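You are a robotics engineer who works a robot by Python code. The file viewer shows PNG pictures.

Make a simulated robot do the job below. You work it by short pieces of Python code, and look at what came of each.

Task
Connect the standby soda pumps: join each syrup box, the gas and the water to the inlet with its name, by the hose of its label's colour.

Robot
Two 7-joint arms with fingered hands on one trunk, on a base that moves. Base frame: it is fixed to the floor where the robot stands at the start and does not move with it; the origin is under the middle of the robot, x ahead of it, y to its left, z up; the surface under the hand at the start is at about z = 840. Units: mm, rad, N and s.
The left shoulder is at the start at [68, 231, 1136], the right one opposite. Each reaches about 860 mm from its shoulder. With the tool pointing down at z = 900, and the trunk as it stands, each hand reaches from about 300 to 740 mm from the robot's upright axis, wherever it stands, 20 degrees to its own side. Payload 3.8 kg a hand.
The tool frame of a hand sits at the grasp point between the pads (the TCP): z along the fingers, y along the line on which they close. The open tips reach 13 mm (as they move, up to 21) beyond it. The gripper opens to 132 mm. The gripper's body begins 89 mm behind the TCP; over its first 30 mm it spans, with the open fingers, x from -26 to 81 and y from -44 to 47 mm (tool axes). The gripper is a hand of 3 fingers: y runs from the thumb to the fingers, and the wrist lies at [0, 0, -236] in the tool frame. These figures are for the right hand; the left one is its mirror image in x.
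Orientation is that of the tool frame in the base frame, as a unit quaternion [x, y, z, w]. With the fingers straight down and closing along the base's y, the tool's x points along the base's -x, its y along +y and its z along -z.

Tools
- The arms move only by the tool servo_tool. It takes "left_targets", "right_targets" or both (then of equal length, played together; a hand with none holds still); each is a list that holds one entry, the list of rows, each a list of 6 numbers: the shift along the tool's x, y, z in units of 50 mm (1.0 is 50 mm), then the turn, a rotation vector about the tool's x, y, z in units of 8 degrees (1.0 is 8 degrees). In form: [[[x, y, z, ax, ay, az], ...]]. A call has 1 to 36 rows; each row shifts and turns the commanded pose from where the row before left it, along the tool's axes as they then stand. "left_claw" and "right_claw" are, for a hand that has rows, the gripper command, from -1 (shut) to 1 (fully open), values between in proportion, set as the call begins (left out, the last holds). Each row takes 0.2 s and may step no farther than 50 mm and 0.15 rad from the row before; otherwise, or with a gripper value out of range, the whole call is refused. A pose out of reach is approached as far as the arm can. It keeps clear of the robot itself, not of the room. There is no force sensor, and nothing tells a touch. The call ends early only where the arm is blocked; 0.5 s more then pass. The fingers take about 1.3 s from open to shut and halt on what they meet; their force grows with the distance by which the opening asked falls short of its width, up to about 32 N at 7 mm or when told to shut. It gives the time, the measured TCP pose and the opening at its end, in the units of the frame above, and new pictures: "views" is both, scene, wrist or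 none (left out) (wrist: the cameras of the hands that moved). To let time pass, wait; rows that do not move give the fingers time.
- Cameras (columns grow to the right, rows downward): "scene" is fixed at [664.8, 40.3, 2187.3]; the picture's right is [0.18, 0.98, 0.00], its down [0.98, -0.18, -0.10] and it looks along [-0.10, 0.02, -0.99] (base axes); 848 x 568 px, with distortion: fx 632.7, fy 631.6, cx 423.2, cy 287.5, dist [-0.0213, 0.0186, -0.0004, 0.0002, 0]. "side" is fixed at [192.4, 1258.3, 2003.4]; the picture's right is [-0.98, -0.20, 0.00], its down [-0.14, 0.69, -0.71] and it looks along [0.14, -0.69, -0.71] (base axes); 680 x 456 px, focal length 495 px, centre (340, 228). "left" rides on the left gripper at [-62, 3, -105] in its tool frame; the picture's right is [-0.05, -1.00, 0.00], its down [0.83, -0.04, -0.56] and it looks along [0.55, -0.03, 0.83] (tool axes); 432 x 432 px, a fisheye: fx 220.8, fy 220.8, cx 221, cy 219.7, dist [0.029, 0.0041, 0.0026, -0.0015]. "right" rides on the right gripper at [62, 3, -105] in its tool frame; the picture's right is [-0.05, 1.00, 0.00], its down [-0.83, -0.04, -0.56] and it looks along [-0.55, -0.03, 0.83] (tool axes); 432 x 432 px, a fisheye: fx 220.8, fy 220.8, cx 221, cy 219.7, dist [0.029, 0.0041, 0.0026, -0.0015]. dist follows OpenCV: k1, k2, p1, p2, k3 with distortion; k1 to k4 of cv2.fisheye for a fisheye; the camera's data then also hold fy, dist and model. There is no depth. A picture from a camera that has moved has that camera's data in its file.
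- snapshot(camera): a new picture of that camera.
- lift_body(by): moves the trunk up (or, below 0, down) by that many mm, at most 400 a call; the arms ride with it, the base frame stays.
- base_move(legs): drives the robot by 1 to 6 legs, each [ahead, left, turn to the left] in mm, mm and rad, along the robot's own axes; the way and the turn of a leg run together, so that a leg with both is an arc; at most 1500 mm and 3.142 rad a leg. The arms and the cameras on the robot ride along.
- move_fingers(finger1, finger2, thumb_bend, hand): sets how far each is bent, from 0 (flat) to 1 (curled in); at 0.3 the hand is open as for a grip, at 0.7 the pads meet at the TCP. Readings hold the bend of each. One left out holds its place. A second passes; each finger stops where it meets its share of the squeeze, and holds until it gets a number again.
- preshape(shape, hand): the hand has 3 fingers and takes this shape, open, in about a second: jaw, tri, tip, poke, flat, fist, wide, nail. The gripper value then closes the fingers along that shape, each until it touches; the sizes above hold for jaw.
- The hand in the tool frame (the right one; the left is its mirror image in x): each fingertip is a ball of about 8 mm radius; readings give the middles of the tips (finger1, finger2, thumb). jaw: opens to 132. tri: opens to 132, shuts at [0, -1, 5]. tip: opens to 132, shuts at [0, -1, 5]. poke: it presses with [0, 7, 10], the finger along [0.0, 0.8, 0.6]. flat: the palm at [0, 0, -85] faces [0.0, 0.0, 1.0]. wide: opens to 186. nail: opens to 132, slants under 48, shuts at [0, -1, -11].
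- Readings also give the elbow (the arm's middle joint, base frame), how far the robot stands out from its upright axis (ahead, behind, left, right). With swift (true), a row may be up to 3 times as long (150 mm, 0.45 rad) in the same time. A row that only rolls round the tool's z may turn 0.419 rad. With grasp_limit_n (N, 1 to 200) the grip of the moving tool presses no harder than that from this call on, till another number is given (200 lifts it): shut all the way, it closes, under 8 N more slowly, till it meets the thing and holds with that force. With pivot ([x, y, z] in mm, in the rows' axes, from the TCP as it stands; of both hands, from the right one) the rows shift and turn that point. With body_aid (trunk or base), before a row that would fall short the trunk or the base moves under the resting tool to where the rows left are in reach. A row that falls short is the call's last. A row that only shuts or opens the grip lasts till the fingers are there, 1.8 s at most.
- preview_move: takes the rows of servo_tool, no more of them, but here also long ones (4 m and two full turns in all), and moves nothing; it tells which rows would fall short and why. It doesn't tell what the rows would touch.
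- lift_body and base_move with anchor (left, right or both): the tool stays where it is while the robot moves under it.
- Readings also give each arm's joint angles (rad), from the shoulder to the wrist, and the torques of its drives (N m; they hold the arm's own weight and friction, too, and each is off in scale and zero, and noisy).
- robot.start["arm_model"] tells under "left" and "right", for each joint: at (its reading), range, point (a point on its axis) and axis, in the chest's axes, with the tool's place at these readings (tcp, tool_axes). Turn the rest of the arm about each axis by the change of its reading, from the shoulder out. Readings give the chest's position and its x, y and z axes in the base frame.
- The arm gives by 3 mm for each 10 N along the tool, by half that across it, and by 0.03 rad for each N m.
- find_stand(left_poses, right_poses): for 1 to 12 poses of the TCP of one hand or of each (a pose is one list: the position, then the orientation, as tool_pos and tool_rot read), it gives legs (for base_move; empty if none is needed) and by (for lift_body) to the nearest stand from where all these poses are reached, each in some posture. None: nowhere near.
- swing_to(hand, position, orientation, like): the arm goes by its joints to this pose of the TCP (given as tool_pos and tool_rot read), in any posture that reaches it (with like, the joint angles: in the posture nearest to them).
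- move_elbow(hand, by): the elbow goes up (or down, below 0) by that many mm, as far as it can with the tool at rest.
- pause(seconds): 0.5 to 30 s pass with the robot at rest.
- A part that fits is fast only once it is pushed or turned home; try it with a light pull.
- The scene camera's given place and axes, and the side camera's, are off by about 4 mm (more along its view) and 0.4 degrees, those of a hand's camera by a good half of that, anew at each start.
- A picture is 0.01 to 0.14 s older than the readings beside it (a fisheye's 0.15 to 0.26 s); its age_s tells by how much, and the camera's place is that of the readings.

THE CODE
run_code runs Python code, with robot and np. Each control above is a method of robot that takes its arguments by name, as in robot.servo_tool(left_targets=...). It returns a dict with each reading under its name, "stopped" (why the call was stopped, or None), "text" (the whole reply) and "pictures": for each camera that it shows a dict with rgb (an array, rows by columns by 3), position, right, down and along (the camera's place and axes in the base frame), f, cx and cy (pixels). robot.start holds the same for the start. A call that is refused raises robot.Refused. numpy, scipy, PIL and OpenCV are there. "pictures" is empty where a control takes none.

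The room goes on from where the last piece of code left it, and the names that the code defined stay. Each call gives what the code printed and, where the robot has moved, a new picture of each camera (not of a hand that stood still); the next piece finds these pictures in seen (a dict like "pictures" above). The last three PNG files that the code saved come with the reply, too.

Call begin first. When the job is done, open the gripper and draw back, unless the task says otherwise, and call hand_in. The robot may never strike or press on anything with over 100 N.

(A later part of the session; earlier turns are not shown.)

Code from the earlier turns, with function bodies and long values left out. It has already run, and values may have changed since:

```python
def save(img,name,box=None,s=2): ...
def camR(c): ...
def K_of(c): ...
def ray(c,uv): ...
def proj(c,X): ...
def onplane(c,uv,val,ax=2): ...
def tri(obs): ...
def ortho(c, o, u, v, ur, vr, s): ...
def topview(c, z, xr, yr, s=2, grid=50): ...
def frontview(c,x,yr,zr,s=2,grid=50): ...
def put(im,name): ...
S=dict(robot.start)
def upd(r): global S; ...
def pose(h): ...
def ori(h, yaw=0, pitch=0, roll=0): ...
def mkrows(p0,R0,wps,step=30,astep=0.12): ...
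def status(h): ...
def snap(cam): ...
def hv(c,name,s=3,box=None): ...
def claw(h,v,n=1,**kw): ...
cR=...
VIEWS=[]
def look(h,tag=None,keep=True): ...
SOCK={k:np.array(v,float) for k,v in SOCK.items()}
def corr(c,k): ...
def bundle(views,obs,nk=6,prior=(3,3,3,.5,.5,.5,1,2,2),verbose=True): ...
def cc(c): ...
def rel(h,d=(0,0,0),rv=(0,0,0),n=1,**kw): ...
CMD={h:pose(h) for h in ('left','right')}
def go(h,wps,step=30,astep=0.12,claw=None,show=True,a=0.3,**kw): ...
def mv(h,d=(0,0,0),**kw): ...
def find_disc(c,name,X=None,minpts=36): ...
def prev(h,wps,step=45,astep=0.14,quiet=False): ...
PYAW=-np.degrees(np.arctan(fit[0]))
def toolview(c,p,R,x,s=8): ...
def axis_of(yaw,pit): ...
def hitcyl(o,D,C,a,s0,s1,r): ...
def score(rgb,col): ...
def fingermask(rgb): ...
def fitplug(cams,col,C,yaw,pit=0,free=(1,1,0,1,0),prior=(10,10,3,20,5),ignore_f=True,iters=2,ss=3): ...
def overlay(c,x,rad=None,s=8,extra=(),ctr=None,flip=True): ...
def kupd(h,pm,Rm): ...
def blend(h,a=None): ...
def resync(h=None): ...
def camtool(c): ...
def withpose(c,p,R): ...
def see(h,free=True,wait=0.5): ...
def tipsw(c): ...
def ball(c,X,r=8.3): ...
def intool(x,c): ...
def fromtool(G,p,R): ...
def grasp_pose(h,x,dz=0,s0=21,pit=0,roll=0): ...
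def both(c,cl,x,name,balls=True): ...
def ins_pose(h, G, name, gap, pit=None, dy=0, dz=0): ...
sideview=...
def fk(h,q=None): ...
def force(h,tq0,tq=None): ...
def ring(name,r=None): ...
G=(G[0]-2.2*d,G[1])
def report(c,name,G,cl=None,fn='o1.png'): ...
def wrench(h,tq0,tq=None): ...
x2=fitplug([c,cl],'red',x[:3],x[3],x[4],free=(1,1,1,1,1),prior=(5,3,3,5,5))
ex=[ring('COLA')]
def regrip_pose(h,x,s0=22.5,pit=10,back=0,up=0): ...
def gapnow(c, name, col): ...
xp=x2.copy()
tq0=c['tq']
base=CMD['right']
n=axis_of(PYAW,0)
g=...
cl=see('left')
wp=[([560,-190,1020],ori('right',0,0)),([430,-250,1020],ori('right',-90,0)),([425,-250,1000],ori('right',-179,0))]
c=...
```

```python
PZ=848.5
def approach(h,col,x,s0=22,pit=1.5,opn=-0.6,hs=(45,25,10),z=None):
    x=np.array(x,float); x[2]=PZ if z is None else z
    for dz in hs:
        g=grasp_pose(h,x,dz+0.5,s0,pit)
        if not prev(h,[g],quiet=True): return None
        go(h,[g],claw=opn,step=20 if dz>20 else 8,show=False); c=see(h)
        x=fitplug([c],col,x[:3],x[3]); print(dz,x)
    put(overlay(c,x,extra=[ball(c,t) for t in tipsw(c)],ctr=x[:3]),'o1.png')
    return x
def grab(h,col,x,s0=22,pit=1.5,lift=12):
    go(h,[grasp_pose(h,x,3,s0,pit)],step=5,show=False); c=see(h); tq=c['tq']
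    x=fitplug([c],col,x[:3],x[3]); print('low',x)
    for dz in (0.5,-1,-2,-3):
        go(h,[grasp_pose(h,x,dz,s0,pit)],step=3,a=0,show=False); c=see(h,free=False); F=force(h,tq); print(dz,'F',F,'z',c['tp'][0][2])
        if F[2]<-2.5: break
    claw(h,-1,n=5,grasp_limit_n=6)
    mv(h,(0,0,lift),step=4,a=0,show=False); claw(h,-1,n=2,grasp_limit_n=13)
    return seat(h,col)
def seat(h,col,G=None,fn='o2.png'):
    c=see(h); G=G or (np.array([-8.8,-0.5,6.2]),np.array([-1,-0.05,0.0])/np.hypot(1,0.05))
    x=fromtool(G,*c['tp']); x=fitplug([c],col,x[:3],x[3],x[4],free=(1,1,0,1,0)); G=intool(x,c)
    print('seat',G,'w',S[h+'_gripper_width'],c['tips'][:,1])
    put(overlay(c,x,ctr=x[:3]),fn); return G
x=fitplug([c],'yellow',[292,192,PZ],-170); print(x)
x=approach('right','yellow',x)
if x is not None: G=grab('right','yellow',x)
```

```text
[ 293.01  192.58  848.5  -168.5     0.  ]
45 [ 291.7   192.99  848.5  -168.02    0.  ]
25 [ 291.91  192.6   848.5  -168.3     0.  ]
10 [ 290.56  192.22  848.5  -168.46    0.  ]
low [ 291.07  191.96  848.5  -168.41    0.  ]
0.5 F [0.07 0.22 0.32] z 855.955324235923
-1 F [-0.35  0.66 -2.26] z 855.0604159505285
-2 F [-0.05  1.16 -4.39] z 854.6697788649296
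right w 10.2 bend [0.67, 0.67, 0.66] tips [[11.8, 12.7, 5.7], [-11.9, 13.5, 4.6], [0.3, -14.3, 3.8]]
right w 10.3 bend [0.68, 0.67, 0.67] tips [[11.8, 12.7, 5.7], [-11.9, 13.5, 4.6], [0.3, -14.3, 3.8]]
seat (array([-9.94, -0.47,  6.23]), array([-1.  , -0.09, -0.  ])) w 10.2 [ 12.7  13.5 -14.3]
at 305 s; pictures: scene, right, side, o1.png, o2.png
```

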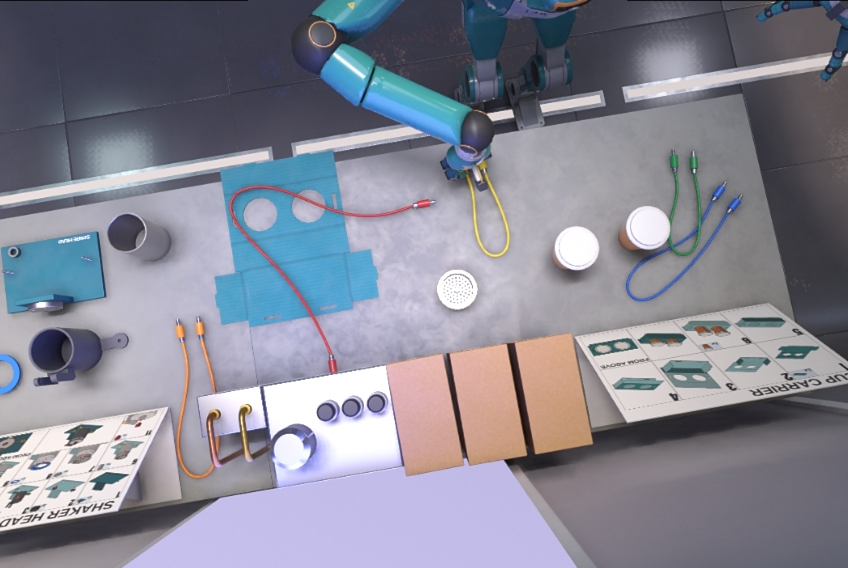

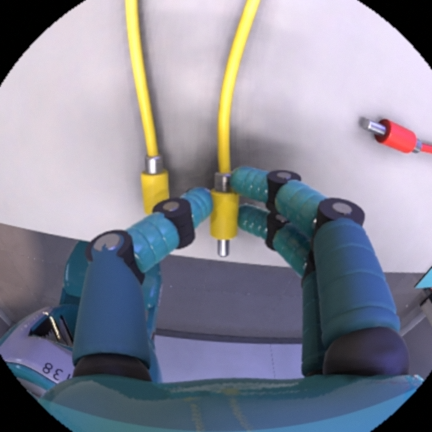

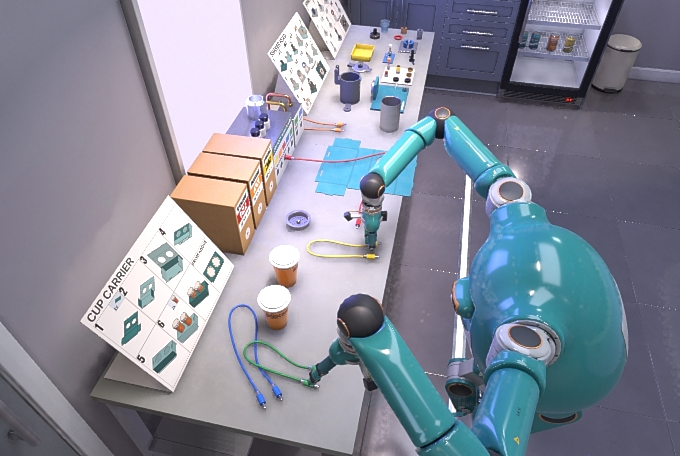

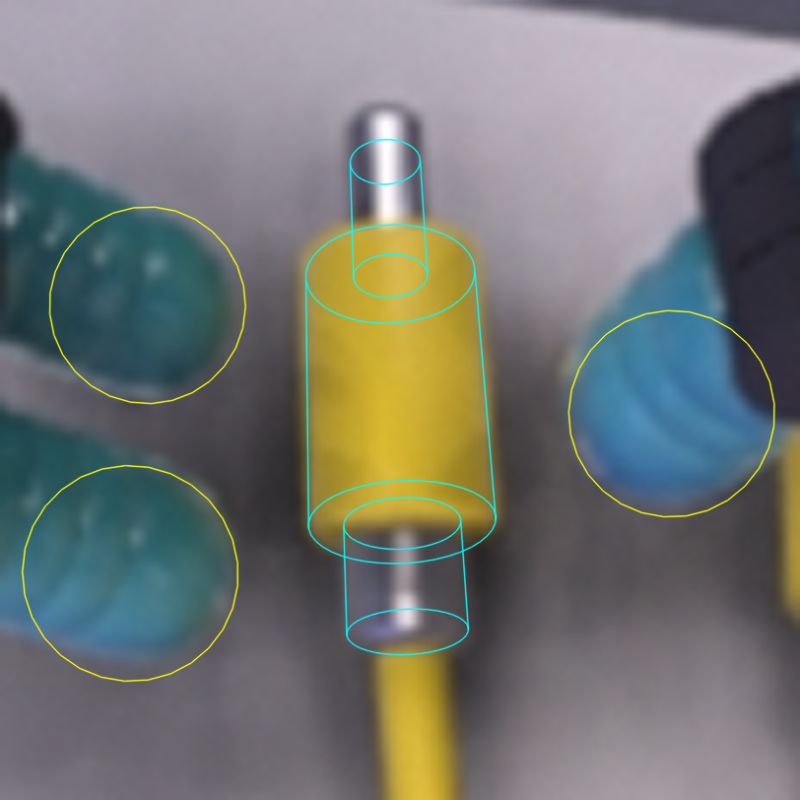

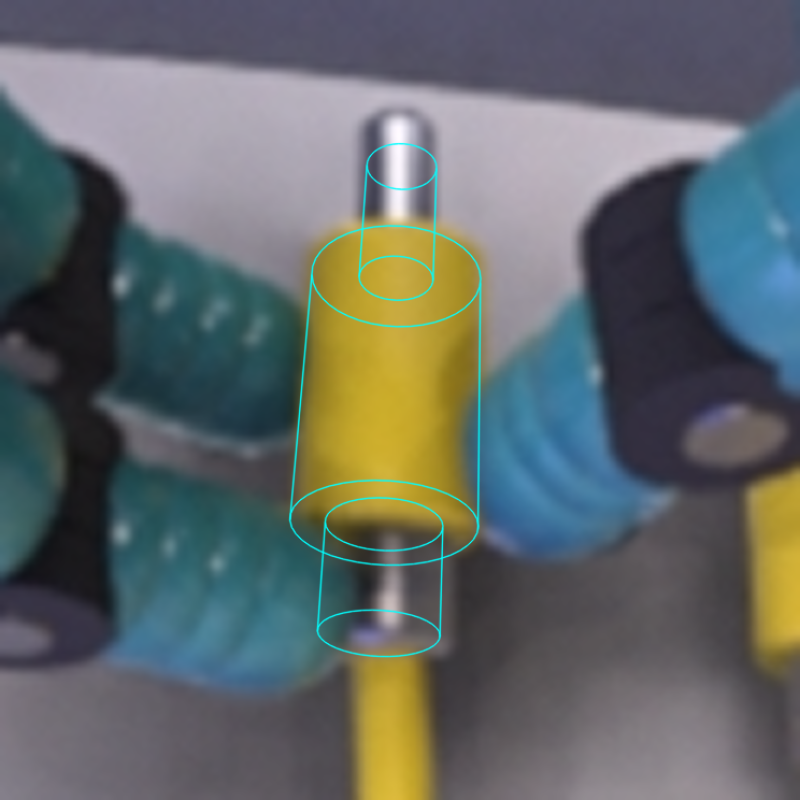

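```python
c=see('right'); x=fromtool(G,*c['tp'])
xa=fitplug([c],'yellow',x[:3],x[3],10,free=(1,1,0,1,1),prior=(5,5,3,10,20)); print(xa)
xb=fitplug([c],'yellow',x[:3],x[3],10,free=(1,1,1,1,1),prior=(5,5,3,10,20)); print(xb,intool(xb,c))
put(np.hstack([overlay(c,xa,ctr=x[:3]),overlay(c,xb,ctr=x[:3])]),'o2.png')
save(cR['rgb'][0:110,320:430],'y.png',s=8)
```

```text
[ 289.41  192.09  858.55 -174.56   23.79]
[ 291.8   192.56  861.6  -173.58   19.17] (array([-8.21, -0.45,  3.13]), array([-0.95, -0.09, -0.3 ]))
at 305 s; pictures: scene, side, o2.png, y.png
```

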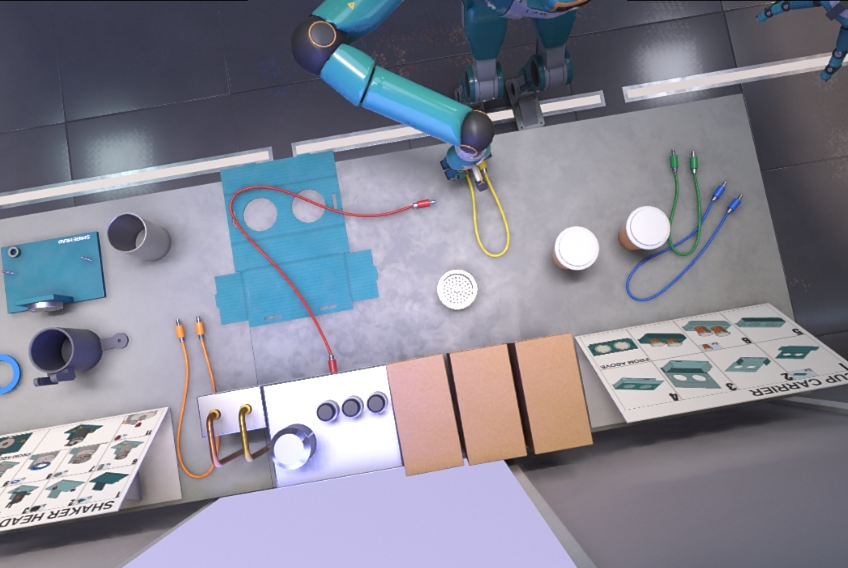

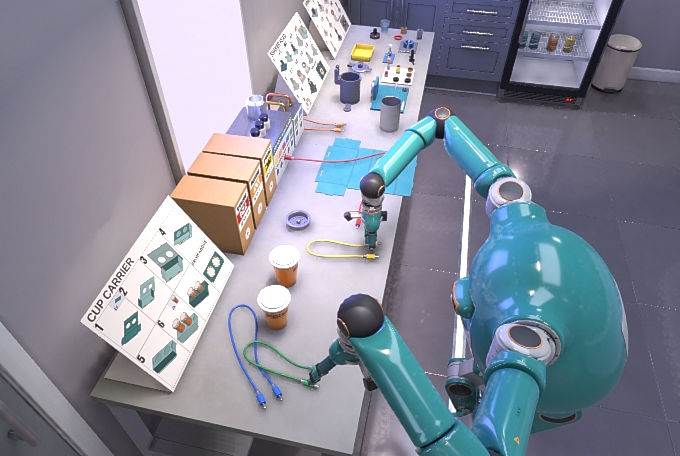

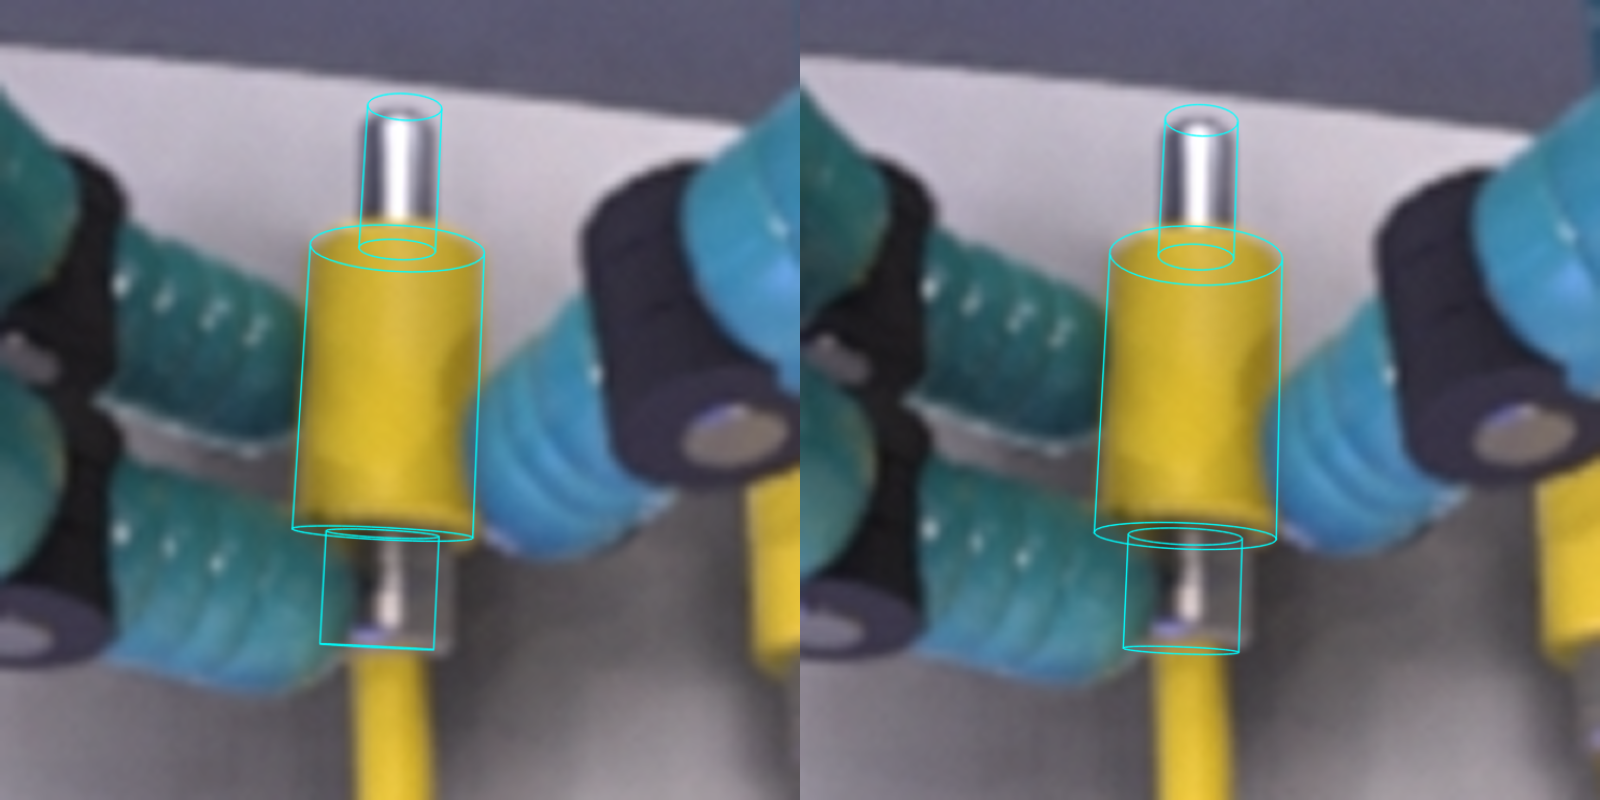

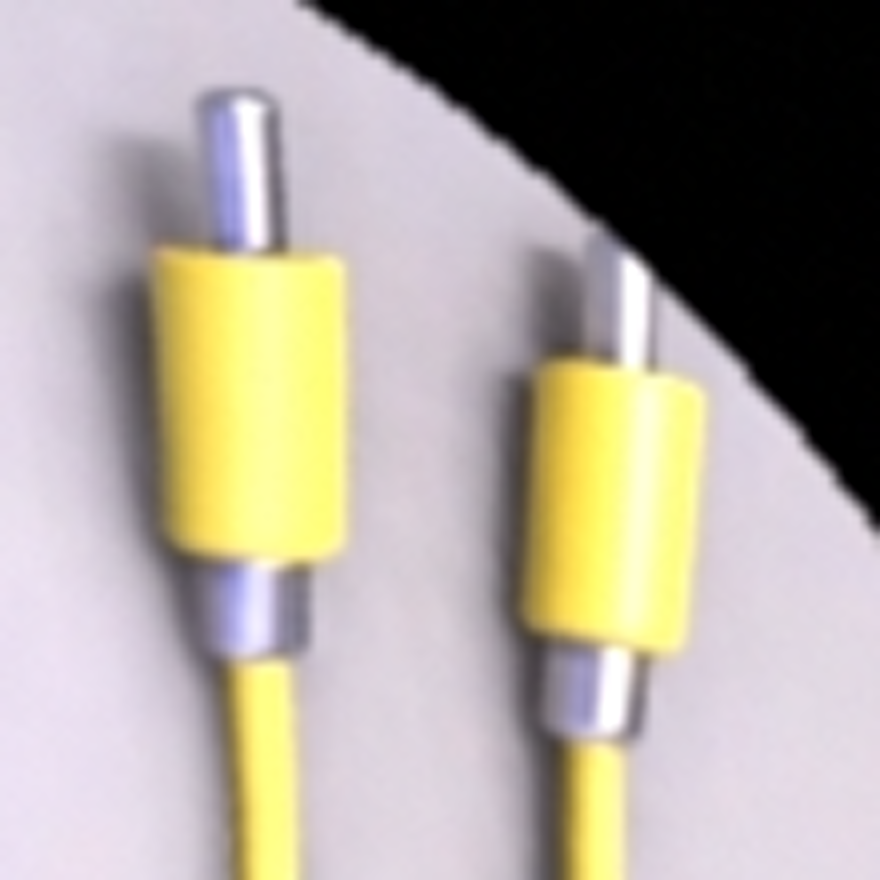

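```python
mv('right',(0,0,-10.5),step=4,a=0,show=False); claw('right',-0.6,n=4); mv('right',(0,0,35),step=8)
c=see('right')
def fitlying(cams,col,x,p0=5):
    x=np.array(x,float); pit=p0
    for k in range(3):
        z=841+7.5*np.cos(np.radians(pit))+13*abs(np.sin(np.radians(pit)))
        x=fitplug(cams,col,np.r_[x[:2],z],x[3],pit,free=(1,1,0,1,1),prior=(10,10,3,20,15)); pit=x[4]
    return x
xa=fitlying([c],'yellow',[291,192,PZ,-172,0]); print(xa)
xb=fitlying([c],'yellow',[292,235,PZ,-177,0]); print(xb)
put(np.hstack([overlay(c,xa,ctr=xa[:3]),overlay(c,xb,ctr=xb[:3])]),'o2.png')
print(fitlying([cc(cR)],'red',[357,98,PZ,88,0]))
v=cc(VIEWS[7])
for uv in ((45,80),(93,67)):
    xo=fitlying([v],'orange',np.r_[onplane(v,uv,PZ),-178,0]); print(xo)
```

```text
right w 25.5 bend [0.62, 0.62, 0.62] tips [[11.8, 21.1, 5.7], [-12.0, 20.8, 5.5], [-0.3, -21.2, 4.0]]
right pos [301.3 194.1 889.2] yaw/roll/pitch [-168.52   -0.05    1.61] w 25.5 q [ 1.89  1.44 -1.51  2.08  1.72 -1.37  2.4 ] elbow [133.5, -40.8, 1188.6] t 309.4
[ 291.79  191.56  851.98 -170.79   16.36]
[ 293.16  233.78  850.98 -174.06   10.89]
[357.06  98.32 849.86  90.38   7.48]
[ 531.92 -466.08  850.65 -180.27    9.84]
[ 533.78 -423.91  850.25 -183.29    8.12]
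at 310 s; pictures: scene, right, side, o2.png
```

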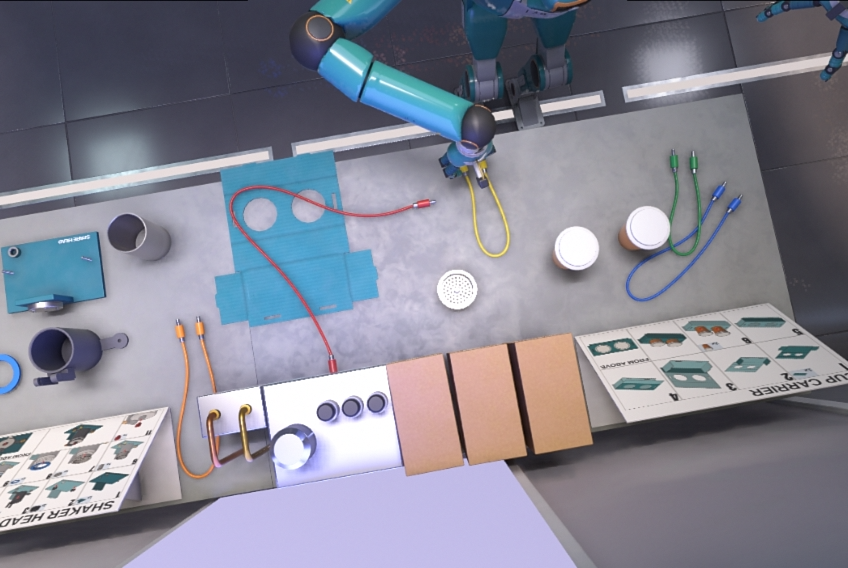

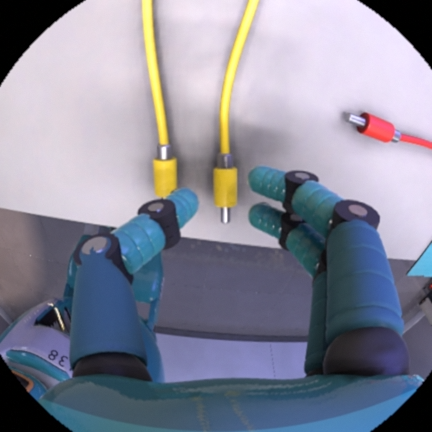

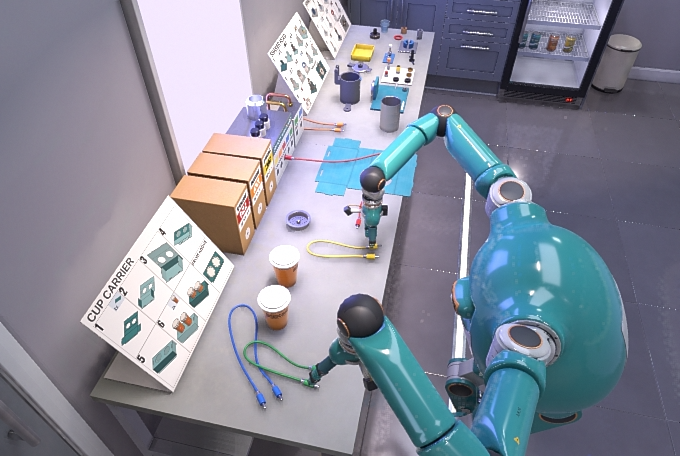

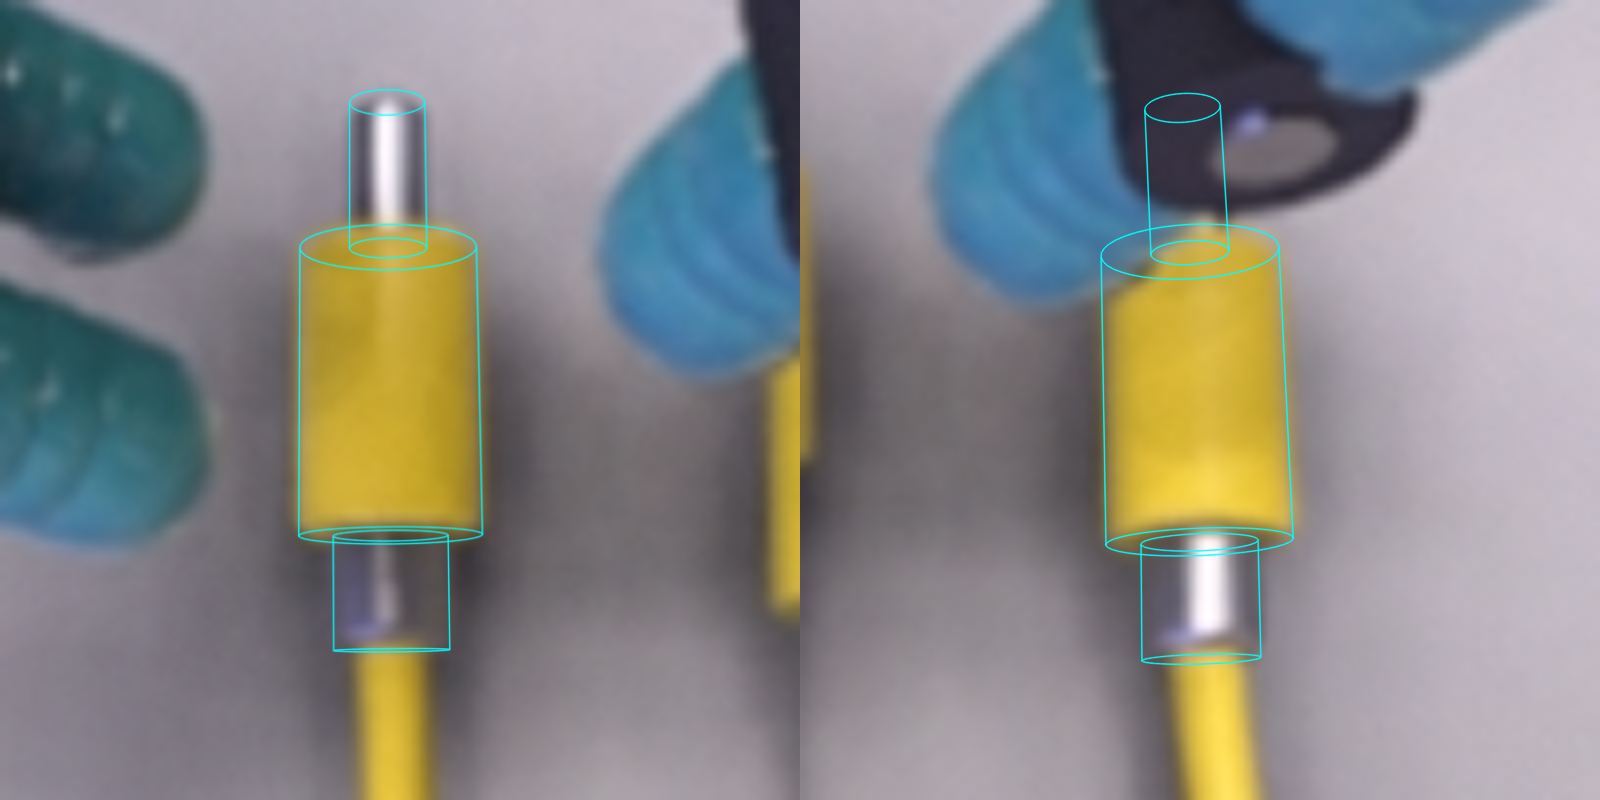

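```python
x=np.r_[xa[:2],PZ,xa[3],0]
go('right',[grasp_pose('right',x,22,19,0)],claw=-0.87,step=8,grasp_limit_n=6); upd(robot.pause(seconds=1))
c=see('right'); tq=c['tq']; print(c['tips'],S['right_gripper_width'])
for dz in (16,14,12,10,8.5,7,5.5,4):
    go('right',[grasp_pose('right',x,dz,19,0)],step=3,a=0,show=False); c=see('right',free=False); F=force('right',tq)
    xa=fitlying([c],'yellow',xa); print(dz,'F',F,'z',c['tp'][0][2].round(1),S['right_gripper_width'],xa)
    if F[2]<-3.5: break
im1=overlay(c,xa,ctr=xa[:3])
mv('right',(0,0,15),step=5,show=False); claw('right',-0.6,n=3); c=see('right'); xa=fitlying([c],'yellow',xa); print(xa)
put(np.hstack([im1,overlay(c,xa,ctr=xa[:3])]),'o2.png')
```

```text
right pos [297.9 193.5 876.8] yaw/roll/pitch [-170.71    0.23    0.02] w 11.5 q [ 1.86  1.45 -1.52  2.12  1.67 -1.32  2.47] elbow [132.2, -45.8, 1186.7] t 310.7
[[ 12.1  12.1   5.1]
 [-12.   12.8   6.3]
 [  0.5 -13.1   4. ]] 7.3
16 F [ 0.27  0.01 -0.22] z 870.3 7.3 [ 292.09  192.22  851.76 -170.33   16.51]
14 F [ 0.01  0.2  -0.07] z 868.1 7.3 [ 291.56  191.78  851.73 -170.02   16.51]
12 F [ 0.15  0.34 -1.  ] z 866.3 7.3 [ 292.02  192.98  851.86 -171.52   16.36]
10 F [ 0.28 -0.01 -1.37] z 864.9 7.3 [ 290.98  192.75  851.29 -172.22   12.99]
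8.5 F [ 0.33 -0.05 -0.13] z 862.4 9.5 [ 291.92  192.49  850.91 -172.77   11.81]
7 F [ 1.05 -1.09 -1.98] z 862.1 7.0 [ 290.37  192.51  850.24 -173.81    8.64]
5.5 F [ 1.22 -0.27 -1.92] z 860.5 9.4 [ 291.2   192.38  849.38 -173.89    3.92]
4 F [ 1.62 -0.58 -3.79] z 858.9 8.7 [ 290.95  192.47  848.71 -175.9     0.68]
right w 24.1 bend [0.62, 0.62, 0.63] tips [[12.2, 20.6, 6.0], [-11.8, 21.0, 4.9], [-0.4, -21.5, 4.4]]
[ 290.44  189.24  851.91 -170.75   16.59]
at 324 s; pictures: scene, right, side, o2.png
```

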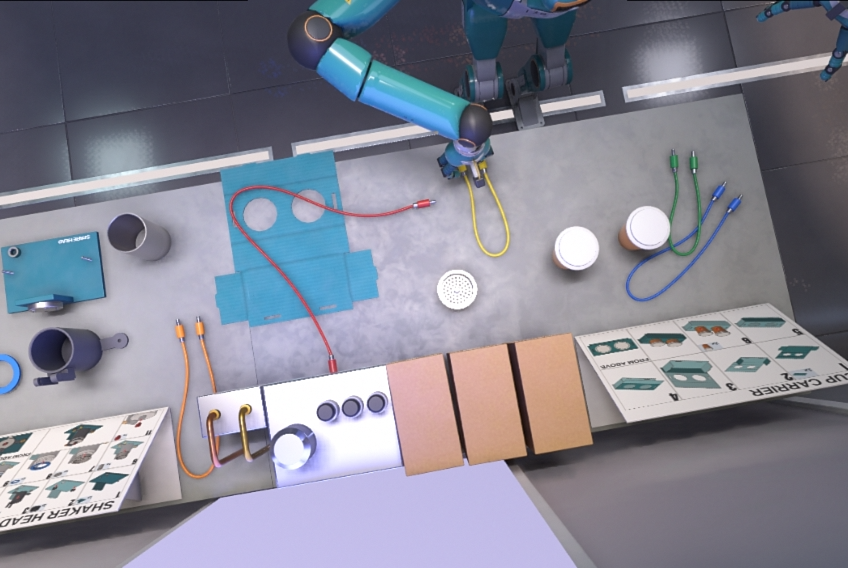

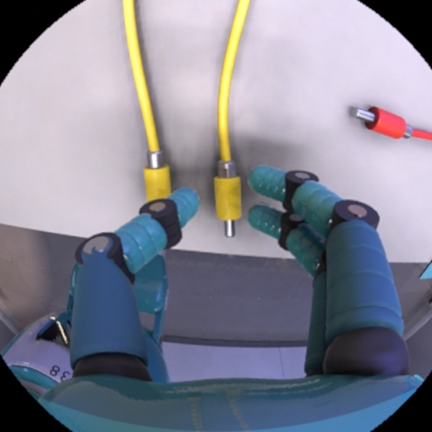

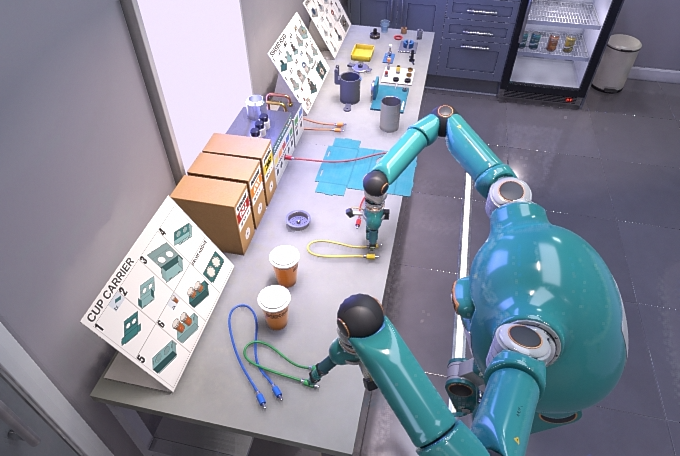

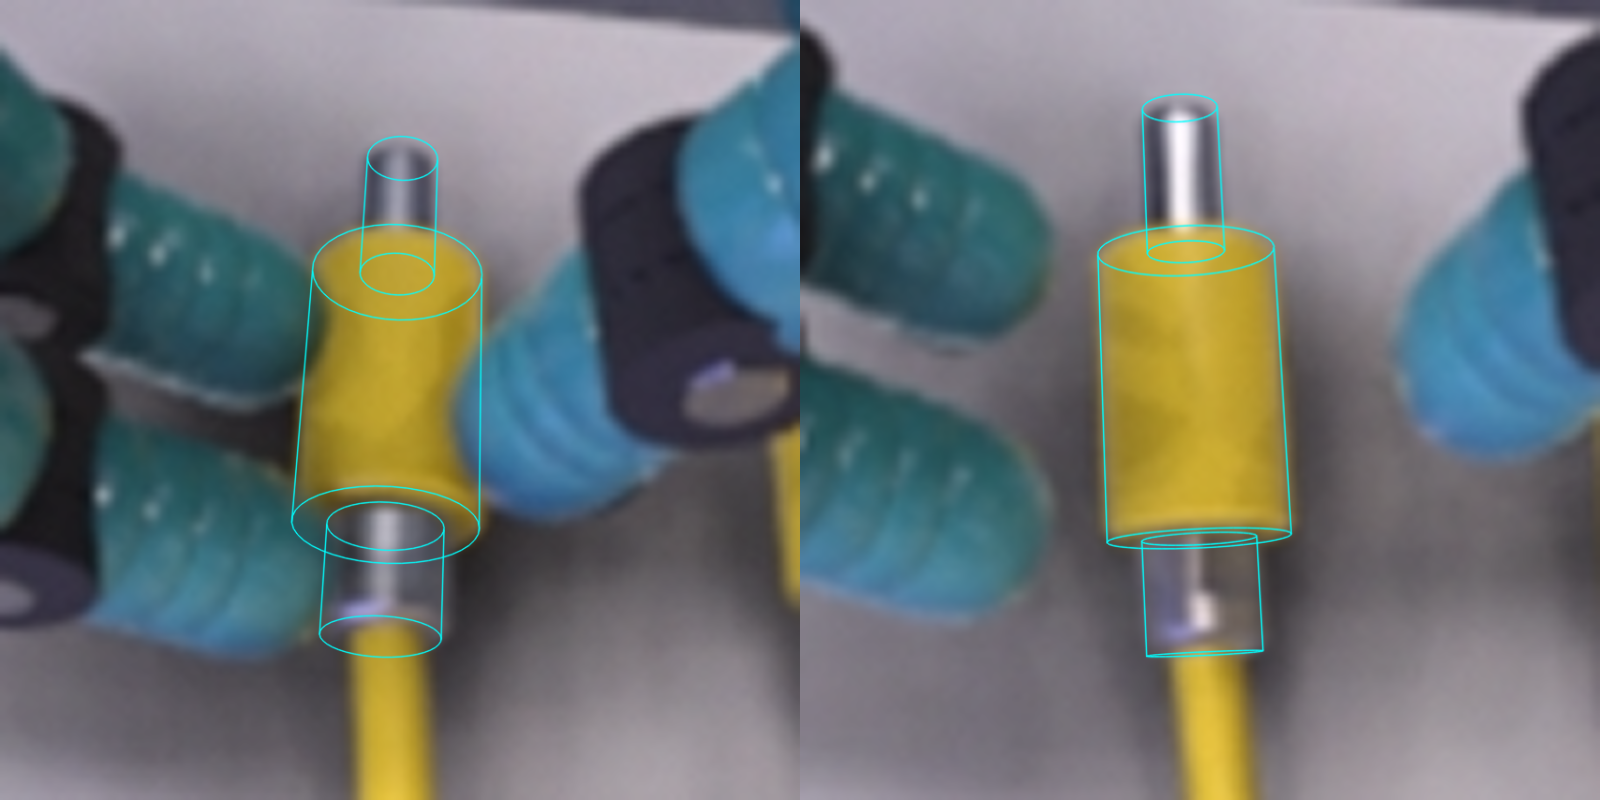

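```python
def grab2(h,col,xa,s0=21.5,pit=1.0,lift=12,z=PZ):
    x=np.r_[xa[:2],z,xa[3],0]
    go(h,[grasp_pose(h,x,20,s0,pit)],claw=-0.865,step=8,grasp_limit_n=6,show=False); upd(robot.pause(seconds=1))
    c=see(h); xa=fitlying([c],col,xa); x=np.r_[xa[:2],z,xa[3],0]; print('over',xa,S[h+'_gripper_width'])
    go(h,[grasp_pose(h,x,15,s0,pit)],step=5,show=False); c=see(h); tq=c['tq']; xa=fitlying([c],col,xa); x=np.r_[xa[:2],z,xa[3],0]
    for dz in (10,7,4,2,0,-1.5,-3,-4.5):
        go(h,[grasp_pose(h,x,dz,s0,pit)],step=2,a=0,show=False); c=see(h,free=False); F=force(h,tq)
        xa=fitlying([c],col,xa); print(dz,'F',F,'z',c['tp'][0][2].round(1),S[h+'_gripper_width'],xa)
        if F[2]<-12 or (dz<0 and c['tp'][0][2]<z+6.3): break
    claw(h,-1,n=4,grasp_limit_n=7)
    mv(h,(0,0,lift+2),step=4,a=0,show=False); claw(h,-1,n=2,grasp_limit_n=13)
    return seat(h,col)
def seat(h,col,G=None,fn='o2.png'):
    c=see(h); G=G or (np.array([-8.8,-0.5,6.2]),np.array([-1,-0.05,0.0])/np.hypot(1,0.05))
    x=fromtool(G,*c['tp']); x=fitplug([c],col,x[:3],x[3],x[4],free=(1,1,0,1,1),prior=(5,5,3,10,10)); G=intool(x,c)
    print('seat',G[0],'yaw/pitch in hand',np.degrees([np.arctan2(-G[1][1],-G[1][0]),np.arcsin(-G[1][2])]),'w',S[h+'_gripper_width'],c['tips'][:,1])
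    put(overlay(c,x,ctr=x[:3]),fn); return G
G=grab2('right','yellow',xa)
```

```text
over [ 290.45  189.    851.86 -169.93   16.7 ] 9.2
10 F [-0.27  0.34  0.24] z 864.1 9.2 [ 290.42  190.69  850.98 -172.36   13.11]
7 F [ 0.56  0.03 -1.17] z 861.9 9.4 [ 289.49  190.12  850.47 -174.31   10.68]
4 F [ 0.73 -0.71 -2.04] z 859.3 8.3 [ 288.17  189.68  848.93 -174.92    1.63]
2 F [ 0.33 -0.14 -5.03] z 857.6 9.2 [ 289.28  189.68  848.7  -176.05    0.87]
0 F [-0.09  0.46 -7.26] z 857.1 9.2 [ 289.46  189.75  848.65 -176.35    0.55]
-1.5 F [  0.24   0.77 -10.27] z 856.8 8.2 [ 288.83  189.16  848.71 -176.31    0.71]
-3 F [  1.25  -0.32 -13.2 ] z 856.0 9.2 [ 289.41  189.11  848.61 -176.63    0.48]
right w 10.5 bend [0.68, 0.68, 0.67] tips [[11.6, 12.0, 5.2], [-12.0, 11.7, 3.9], [0.2, -14.2, 4.1]]
right w 10.0 bend [0.68, 0.67, 0.67] tips [[11.2, 10.3, 5.0], [-12.3, 12.4, 4.5], [0.4, -13.4, 4.3]]
seat [-8.02 -0.5   6.19] yaw/pitch in hand [ 4.09 -0.97] w 9.7 [ 11.4  12.4 -13.4]
at 339 s; pictures: scene, right, side, o2.png
```

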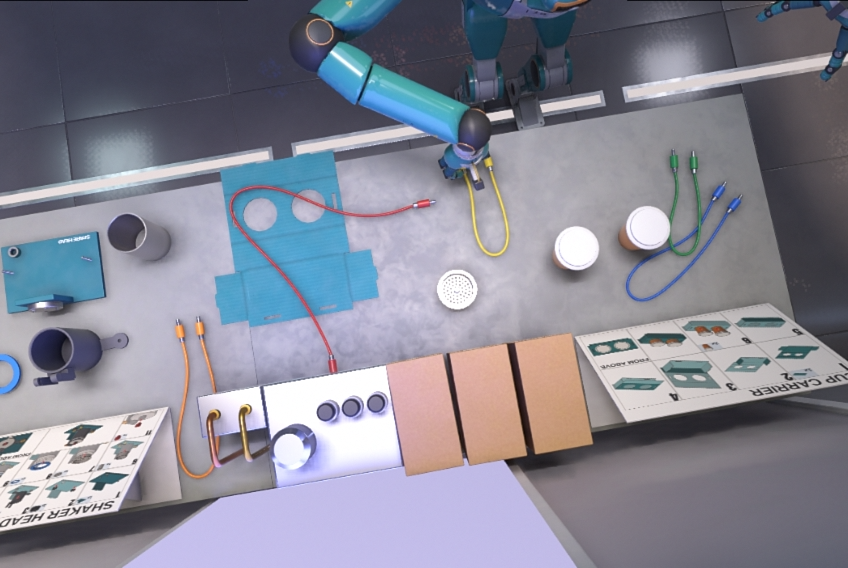

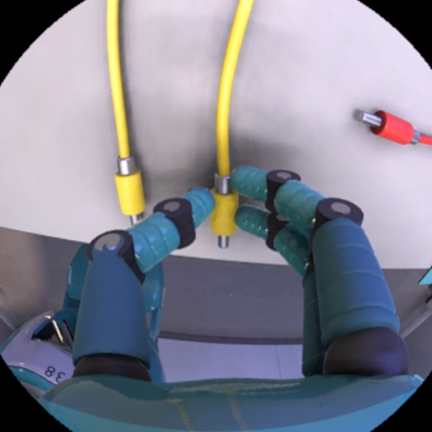

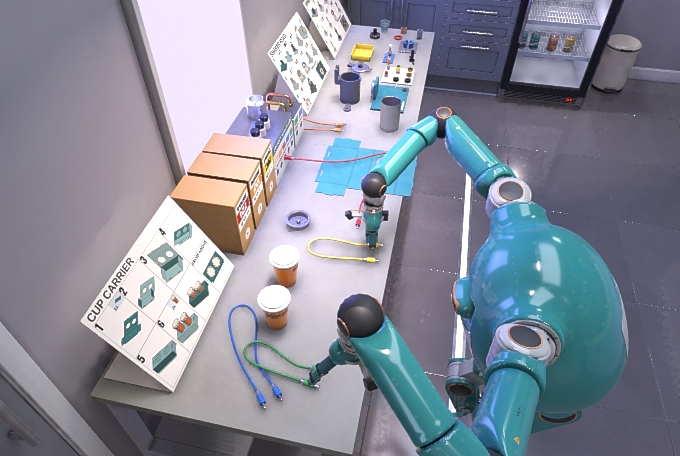

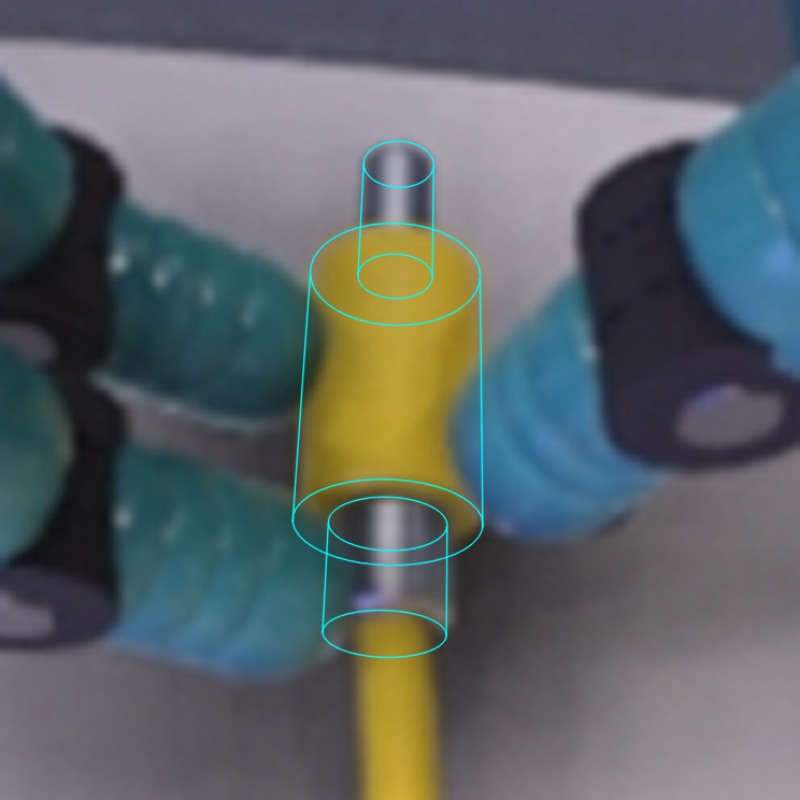

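```python
def deepen(h,col,z=PZ):
    p,R=CMD[h]; go(h,[([p[0],p[1],z+10],R)],step=4,show=False); c=see(h); tq=c['tq']
    go(h,[([p[0],p[1],z+7.5],R)],step=4,a=0,show=False)
    claw(h,-1,n=3,grasp_limit_n=2)
    for zz in (6,4.5,3,1.5):
        go(h,[([p[0],p[1],z+zz],R)],step=2,a=0,show=False); c=see(h,free=False); F=force(h,tq); print(zz,'F',F,'z',c['tp'][0][2].round(1),S[h+'_gripper_width'])
        if F[2]<-9: break
    claw(h,-1,n=3,grasp_limit_n=7)
    go(h,[([p[0],p[1],z+18],R)],step=4,a=0,show=False); claw(h,-1,n=2,grasp_limit_n=13)
    return seat(h,col)
G=deepen('right','yellow')
```

```text
right w 10.5 bend [0.68, 0.67, 0.67] tips [[12.3, 11.4, 4.6], [-12.3, 12.4, 4.5], [-0.5, -14.1, 4.5]]
6 F [ 0.63  0.5  -5.94] z 857.1 10.3
4.5 F [ 1.27  0.53 -8.58] z 857.1 10.0
3 F [  1.36   0.09 -10.35] z 856.5 10.5
right w 10.1 bend [0.67, 0.67, 0.67] tips [[11.8, 12.3, 5.1], [-12.5, 13.0, 4.9], [-0.2, -12.4, 3.9]]
right w 8.7 bend [0.68, 0.67, 0.67] tips [[11.6, 10.4, 5.6], [-12.5, 13.0, 4.9], [0.0, -13.1, 3.3]]
seat [-8.31 -0.37  6.19] yaw/pitch in hand [4.68 0.35] w 7.9 [ 11.8  13.6 -13.1]
at 348 s; pictures: scene, side, o2.png
```

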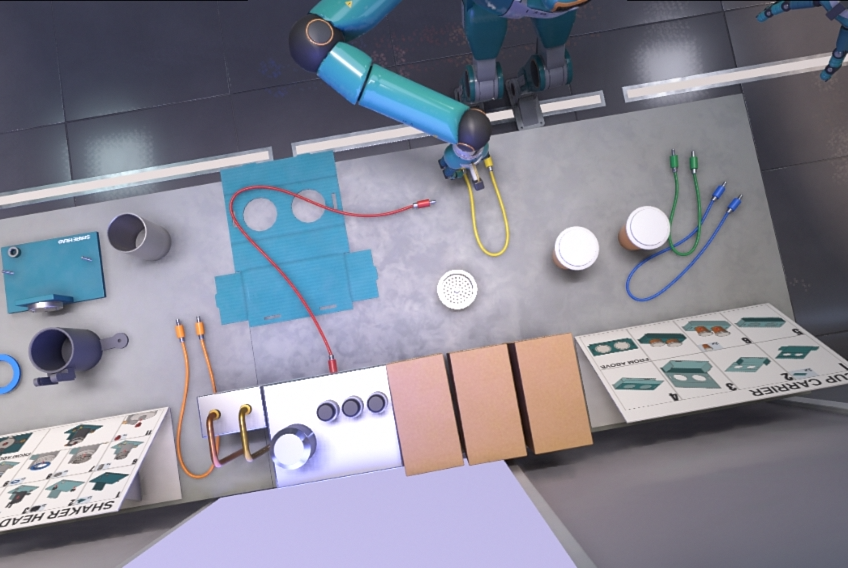

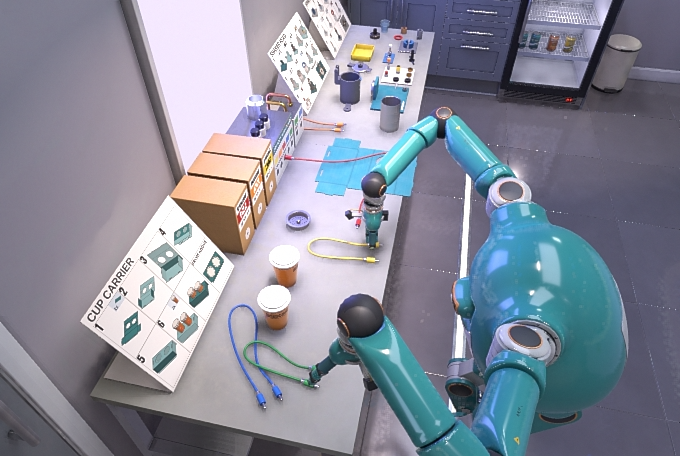

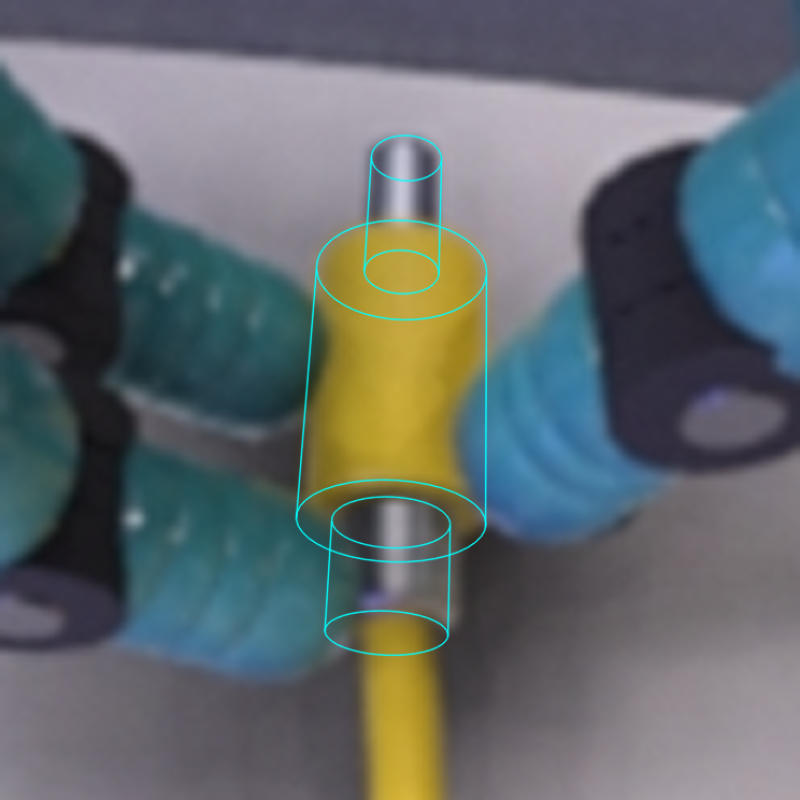

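```python
h='right'; p,R=CMD[h]; go(h,[([p[0],p[1],PZ+11],R)],step=4,show=False); c=see(h); tq=c['tq']
go(h,[([p[0],p[1],PZ+4],R)],step=3,a=0,show=False)
c=see(h,free=False); print(force(h,tq),c['tp'][0],S['right_bend'])
xa=fromtool(G,*c['tp'])
for bf,bt in ((0.675,0.67),(0.67,0.665),(0.665,0.66),(0.66,0.655),(0.655,0.65)):
    upd(robot.move_fingers(finger1=bf,finger2=bf,thumb_bend=bt,hand=h))
    c=see(h,free=False); xa=fitlying([c],'yellow',xa); print(bf,bt,force(h,tq),c['tp'][0][2].round(1),S['right_bend'],S['right_gripper_width'],c['tips'][:,1],xa)
    if c['tp'][0][2]<855.2 or xa[4]>4: break
put(overlay(c,xa,ctr=xa[:3]),'o2.png')
```

```text
[  1.26   0.24 -11.11] [299.37 190.07 855.4 ] [0.68, 0.67, 0.67]
0.675 0.67 [  1.61  -1.62 -10.04] 855.2 [0.67, 0.65, 0.68] 13.9 [ 13.2  14.7 -13.3] [ 288.17  189.88  848.6  -172.94    0.4 ]
at 353 s; pictures: scene, right, side, o2.png
```

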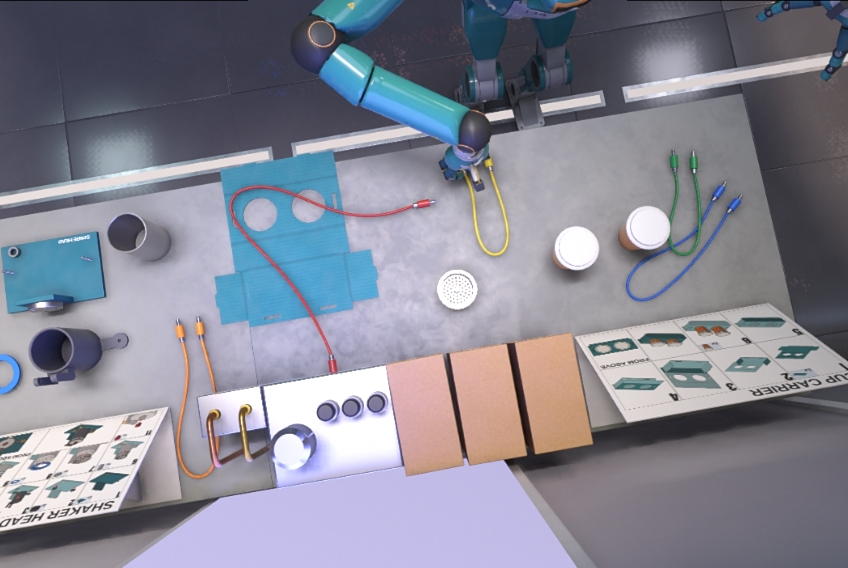

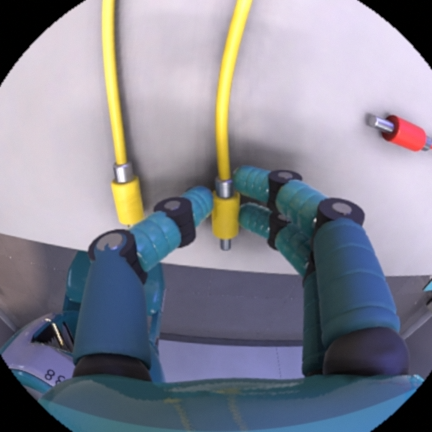

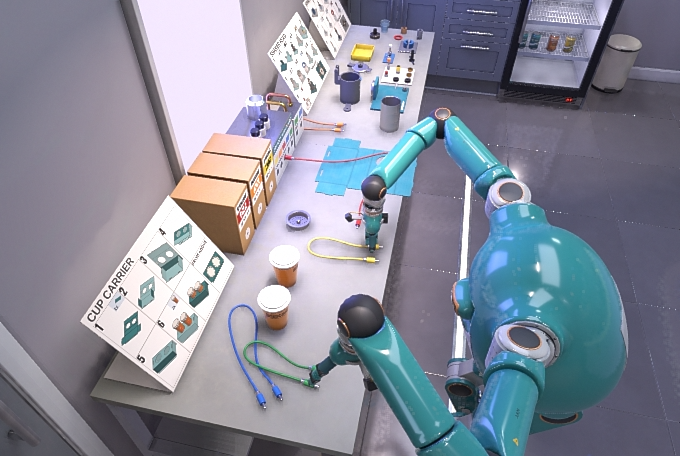

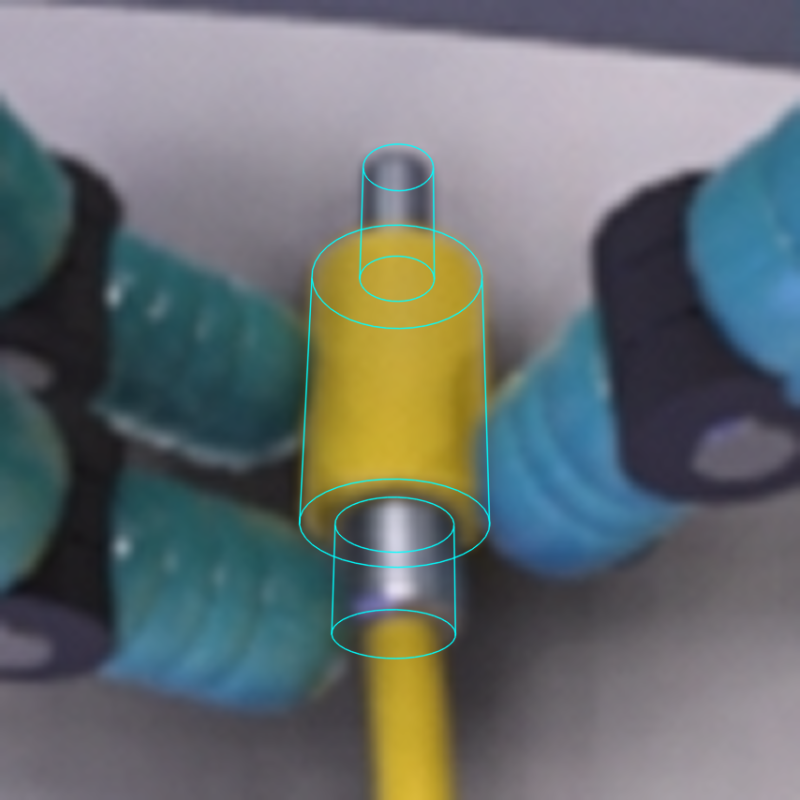

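```python
mv(h,(0,0,1.2),a=0,show=False)
claw(h,-1,n=4,grasp_limit_n=6)
mv(h,(0,0,13),step=4,a=0,show=False); G=seat(h,'yellow',fn='o1.png'); claw(h,-1,n=2,grasp_limit_n=12); upd(robot.pause(seconds=5))
G=seat(h,'yellow')
```

```text
right w 8.1 bend [0.67, 0.66, 0.68] tips [[12.0, 13.2, 6.6], [-12.5, 14.0, 5.9], [-0.2, -12.8, 4.8]]
seat [-10.58   0.13   6.23] yaw/pitch in hand [ 3.44 -0.24] w 8.0 [ 13.2  14.  -12.8]
right w 7.9 bend [0.68, 0.66, 0.68] tips [[11.9, 11.9, 4.9], [-12.2, 13.4, 4.8], [-0.2, -12.8, 4.8]]
seat [-10.54  -0.1    6.23] yaw/pitch in hand [ 2.87 -0.87] w 7.7 [ 11.9  13.9 -12.8]
at 362 s; pictures: scene, right, side, o1.png, o2.png
```

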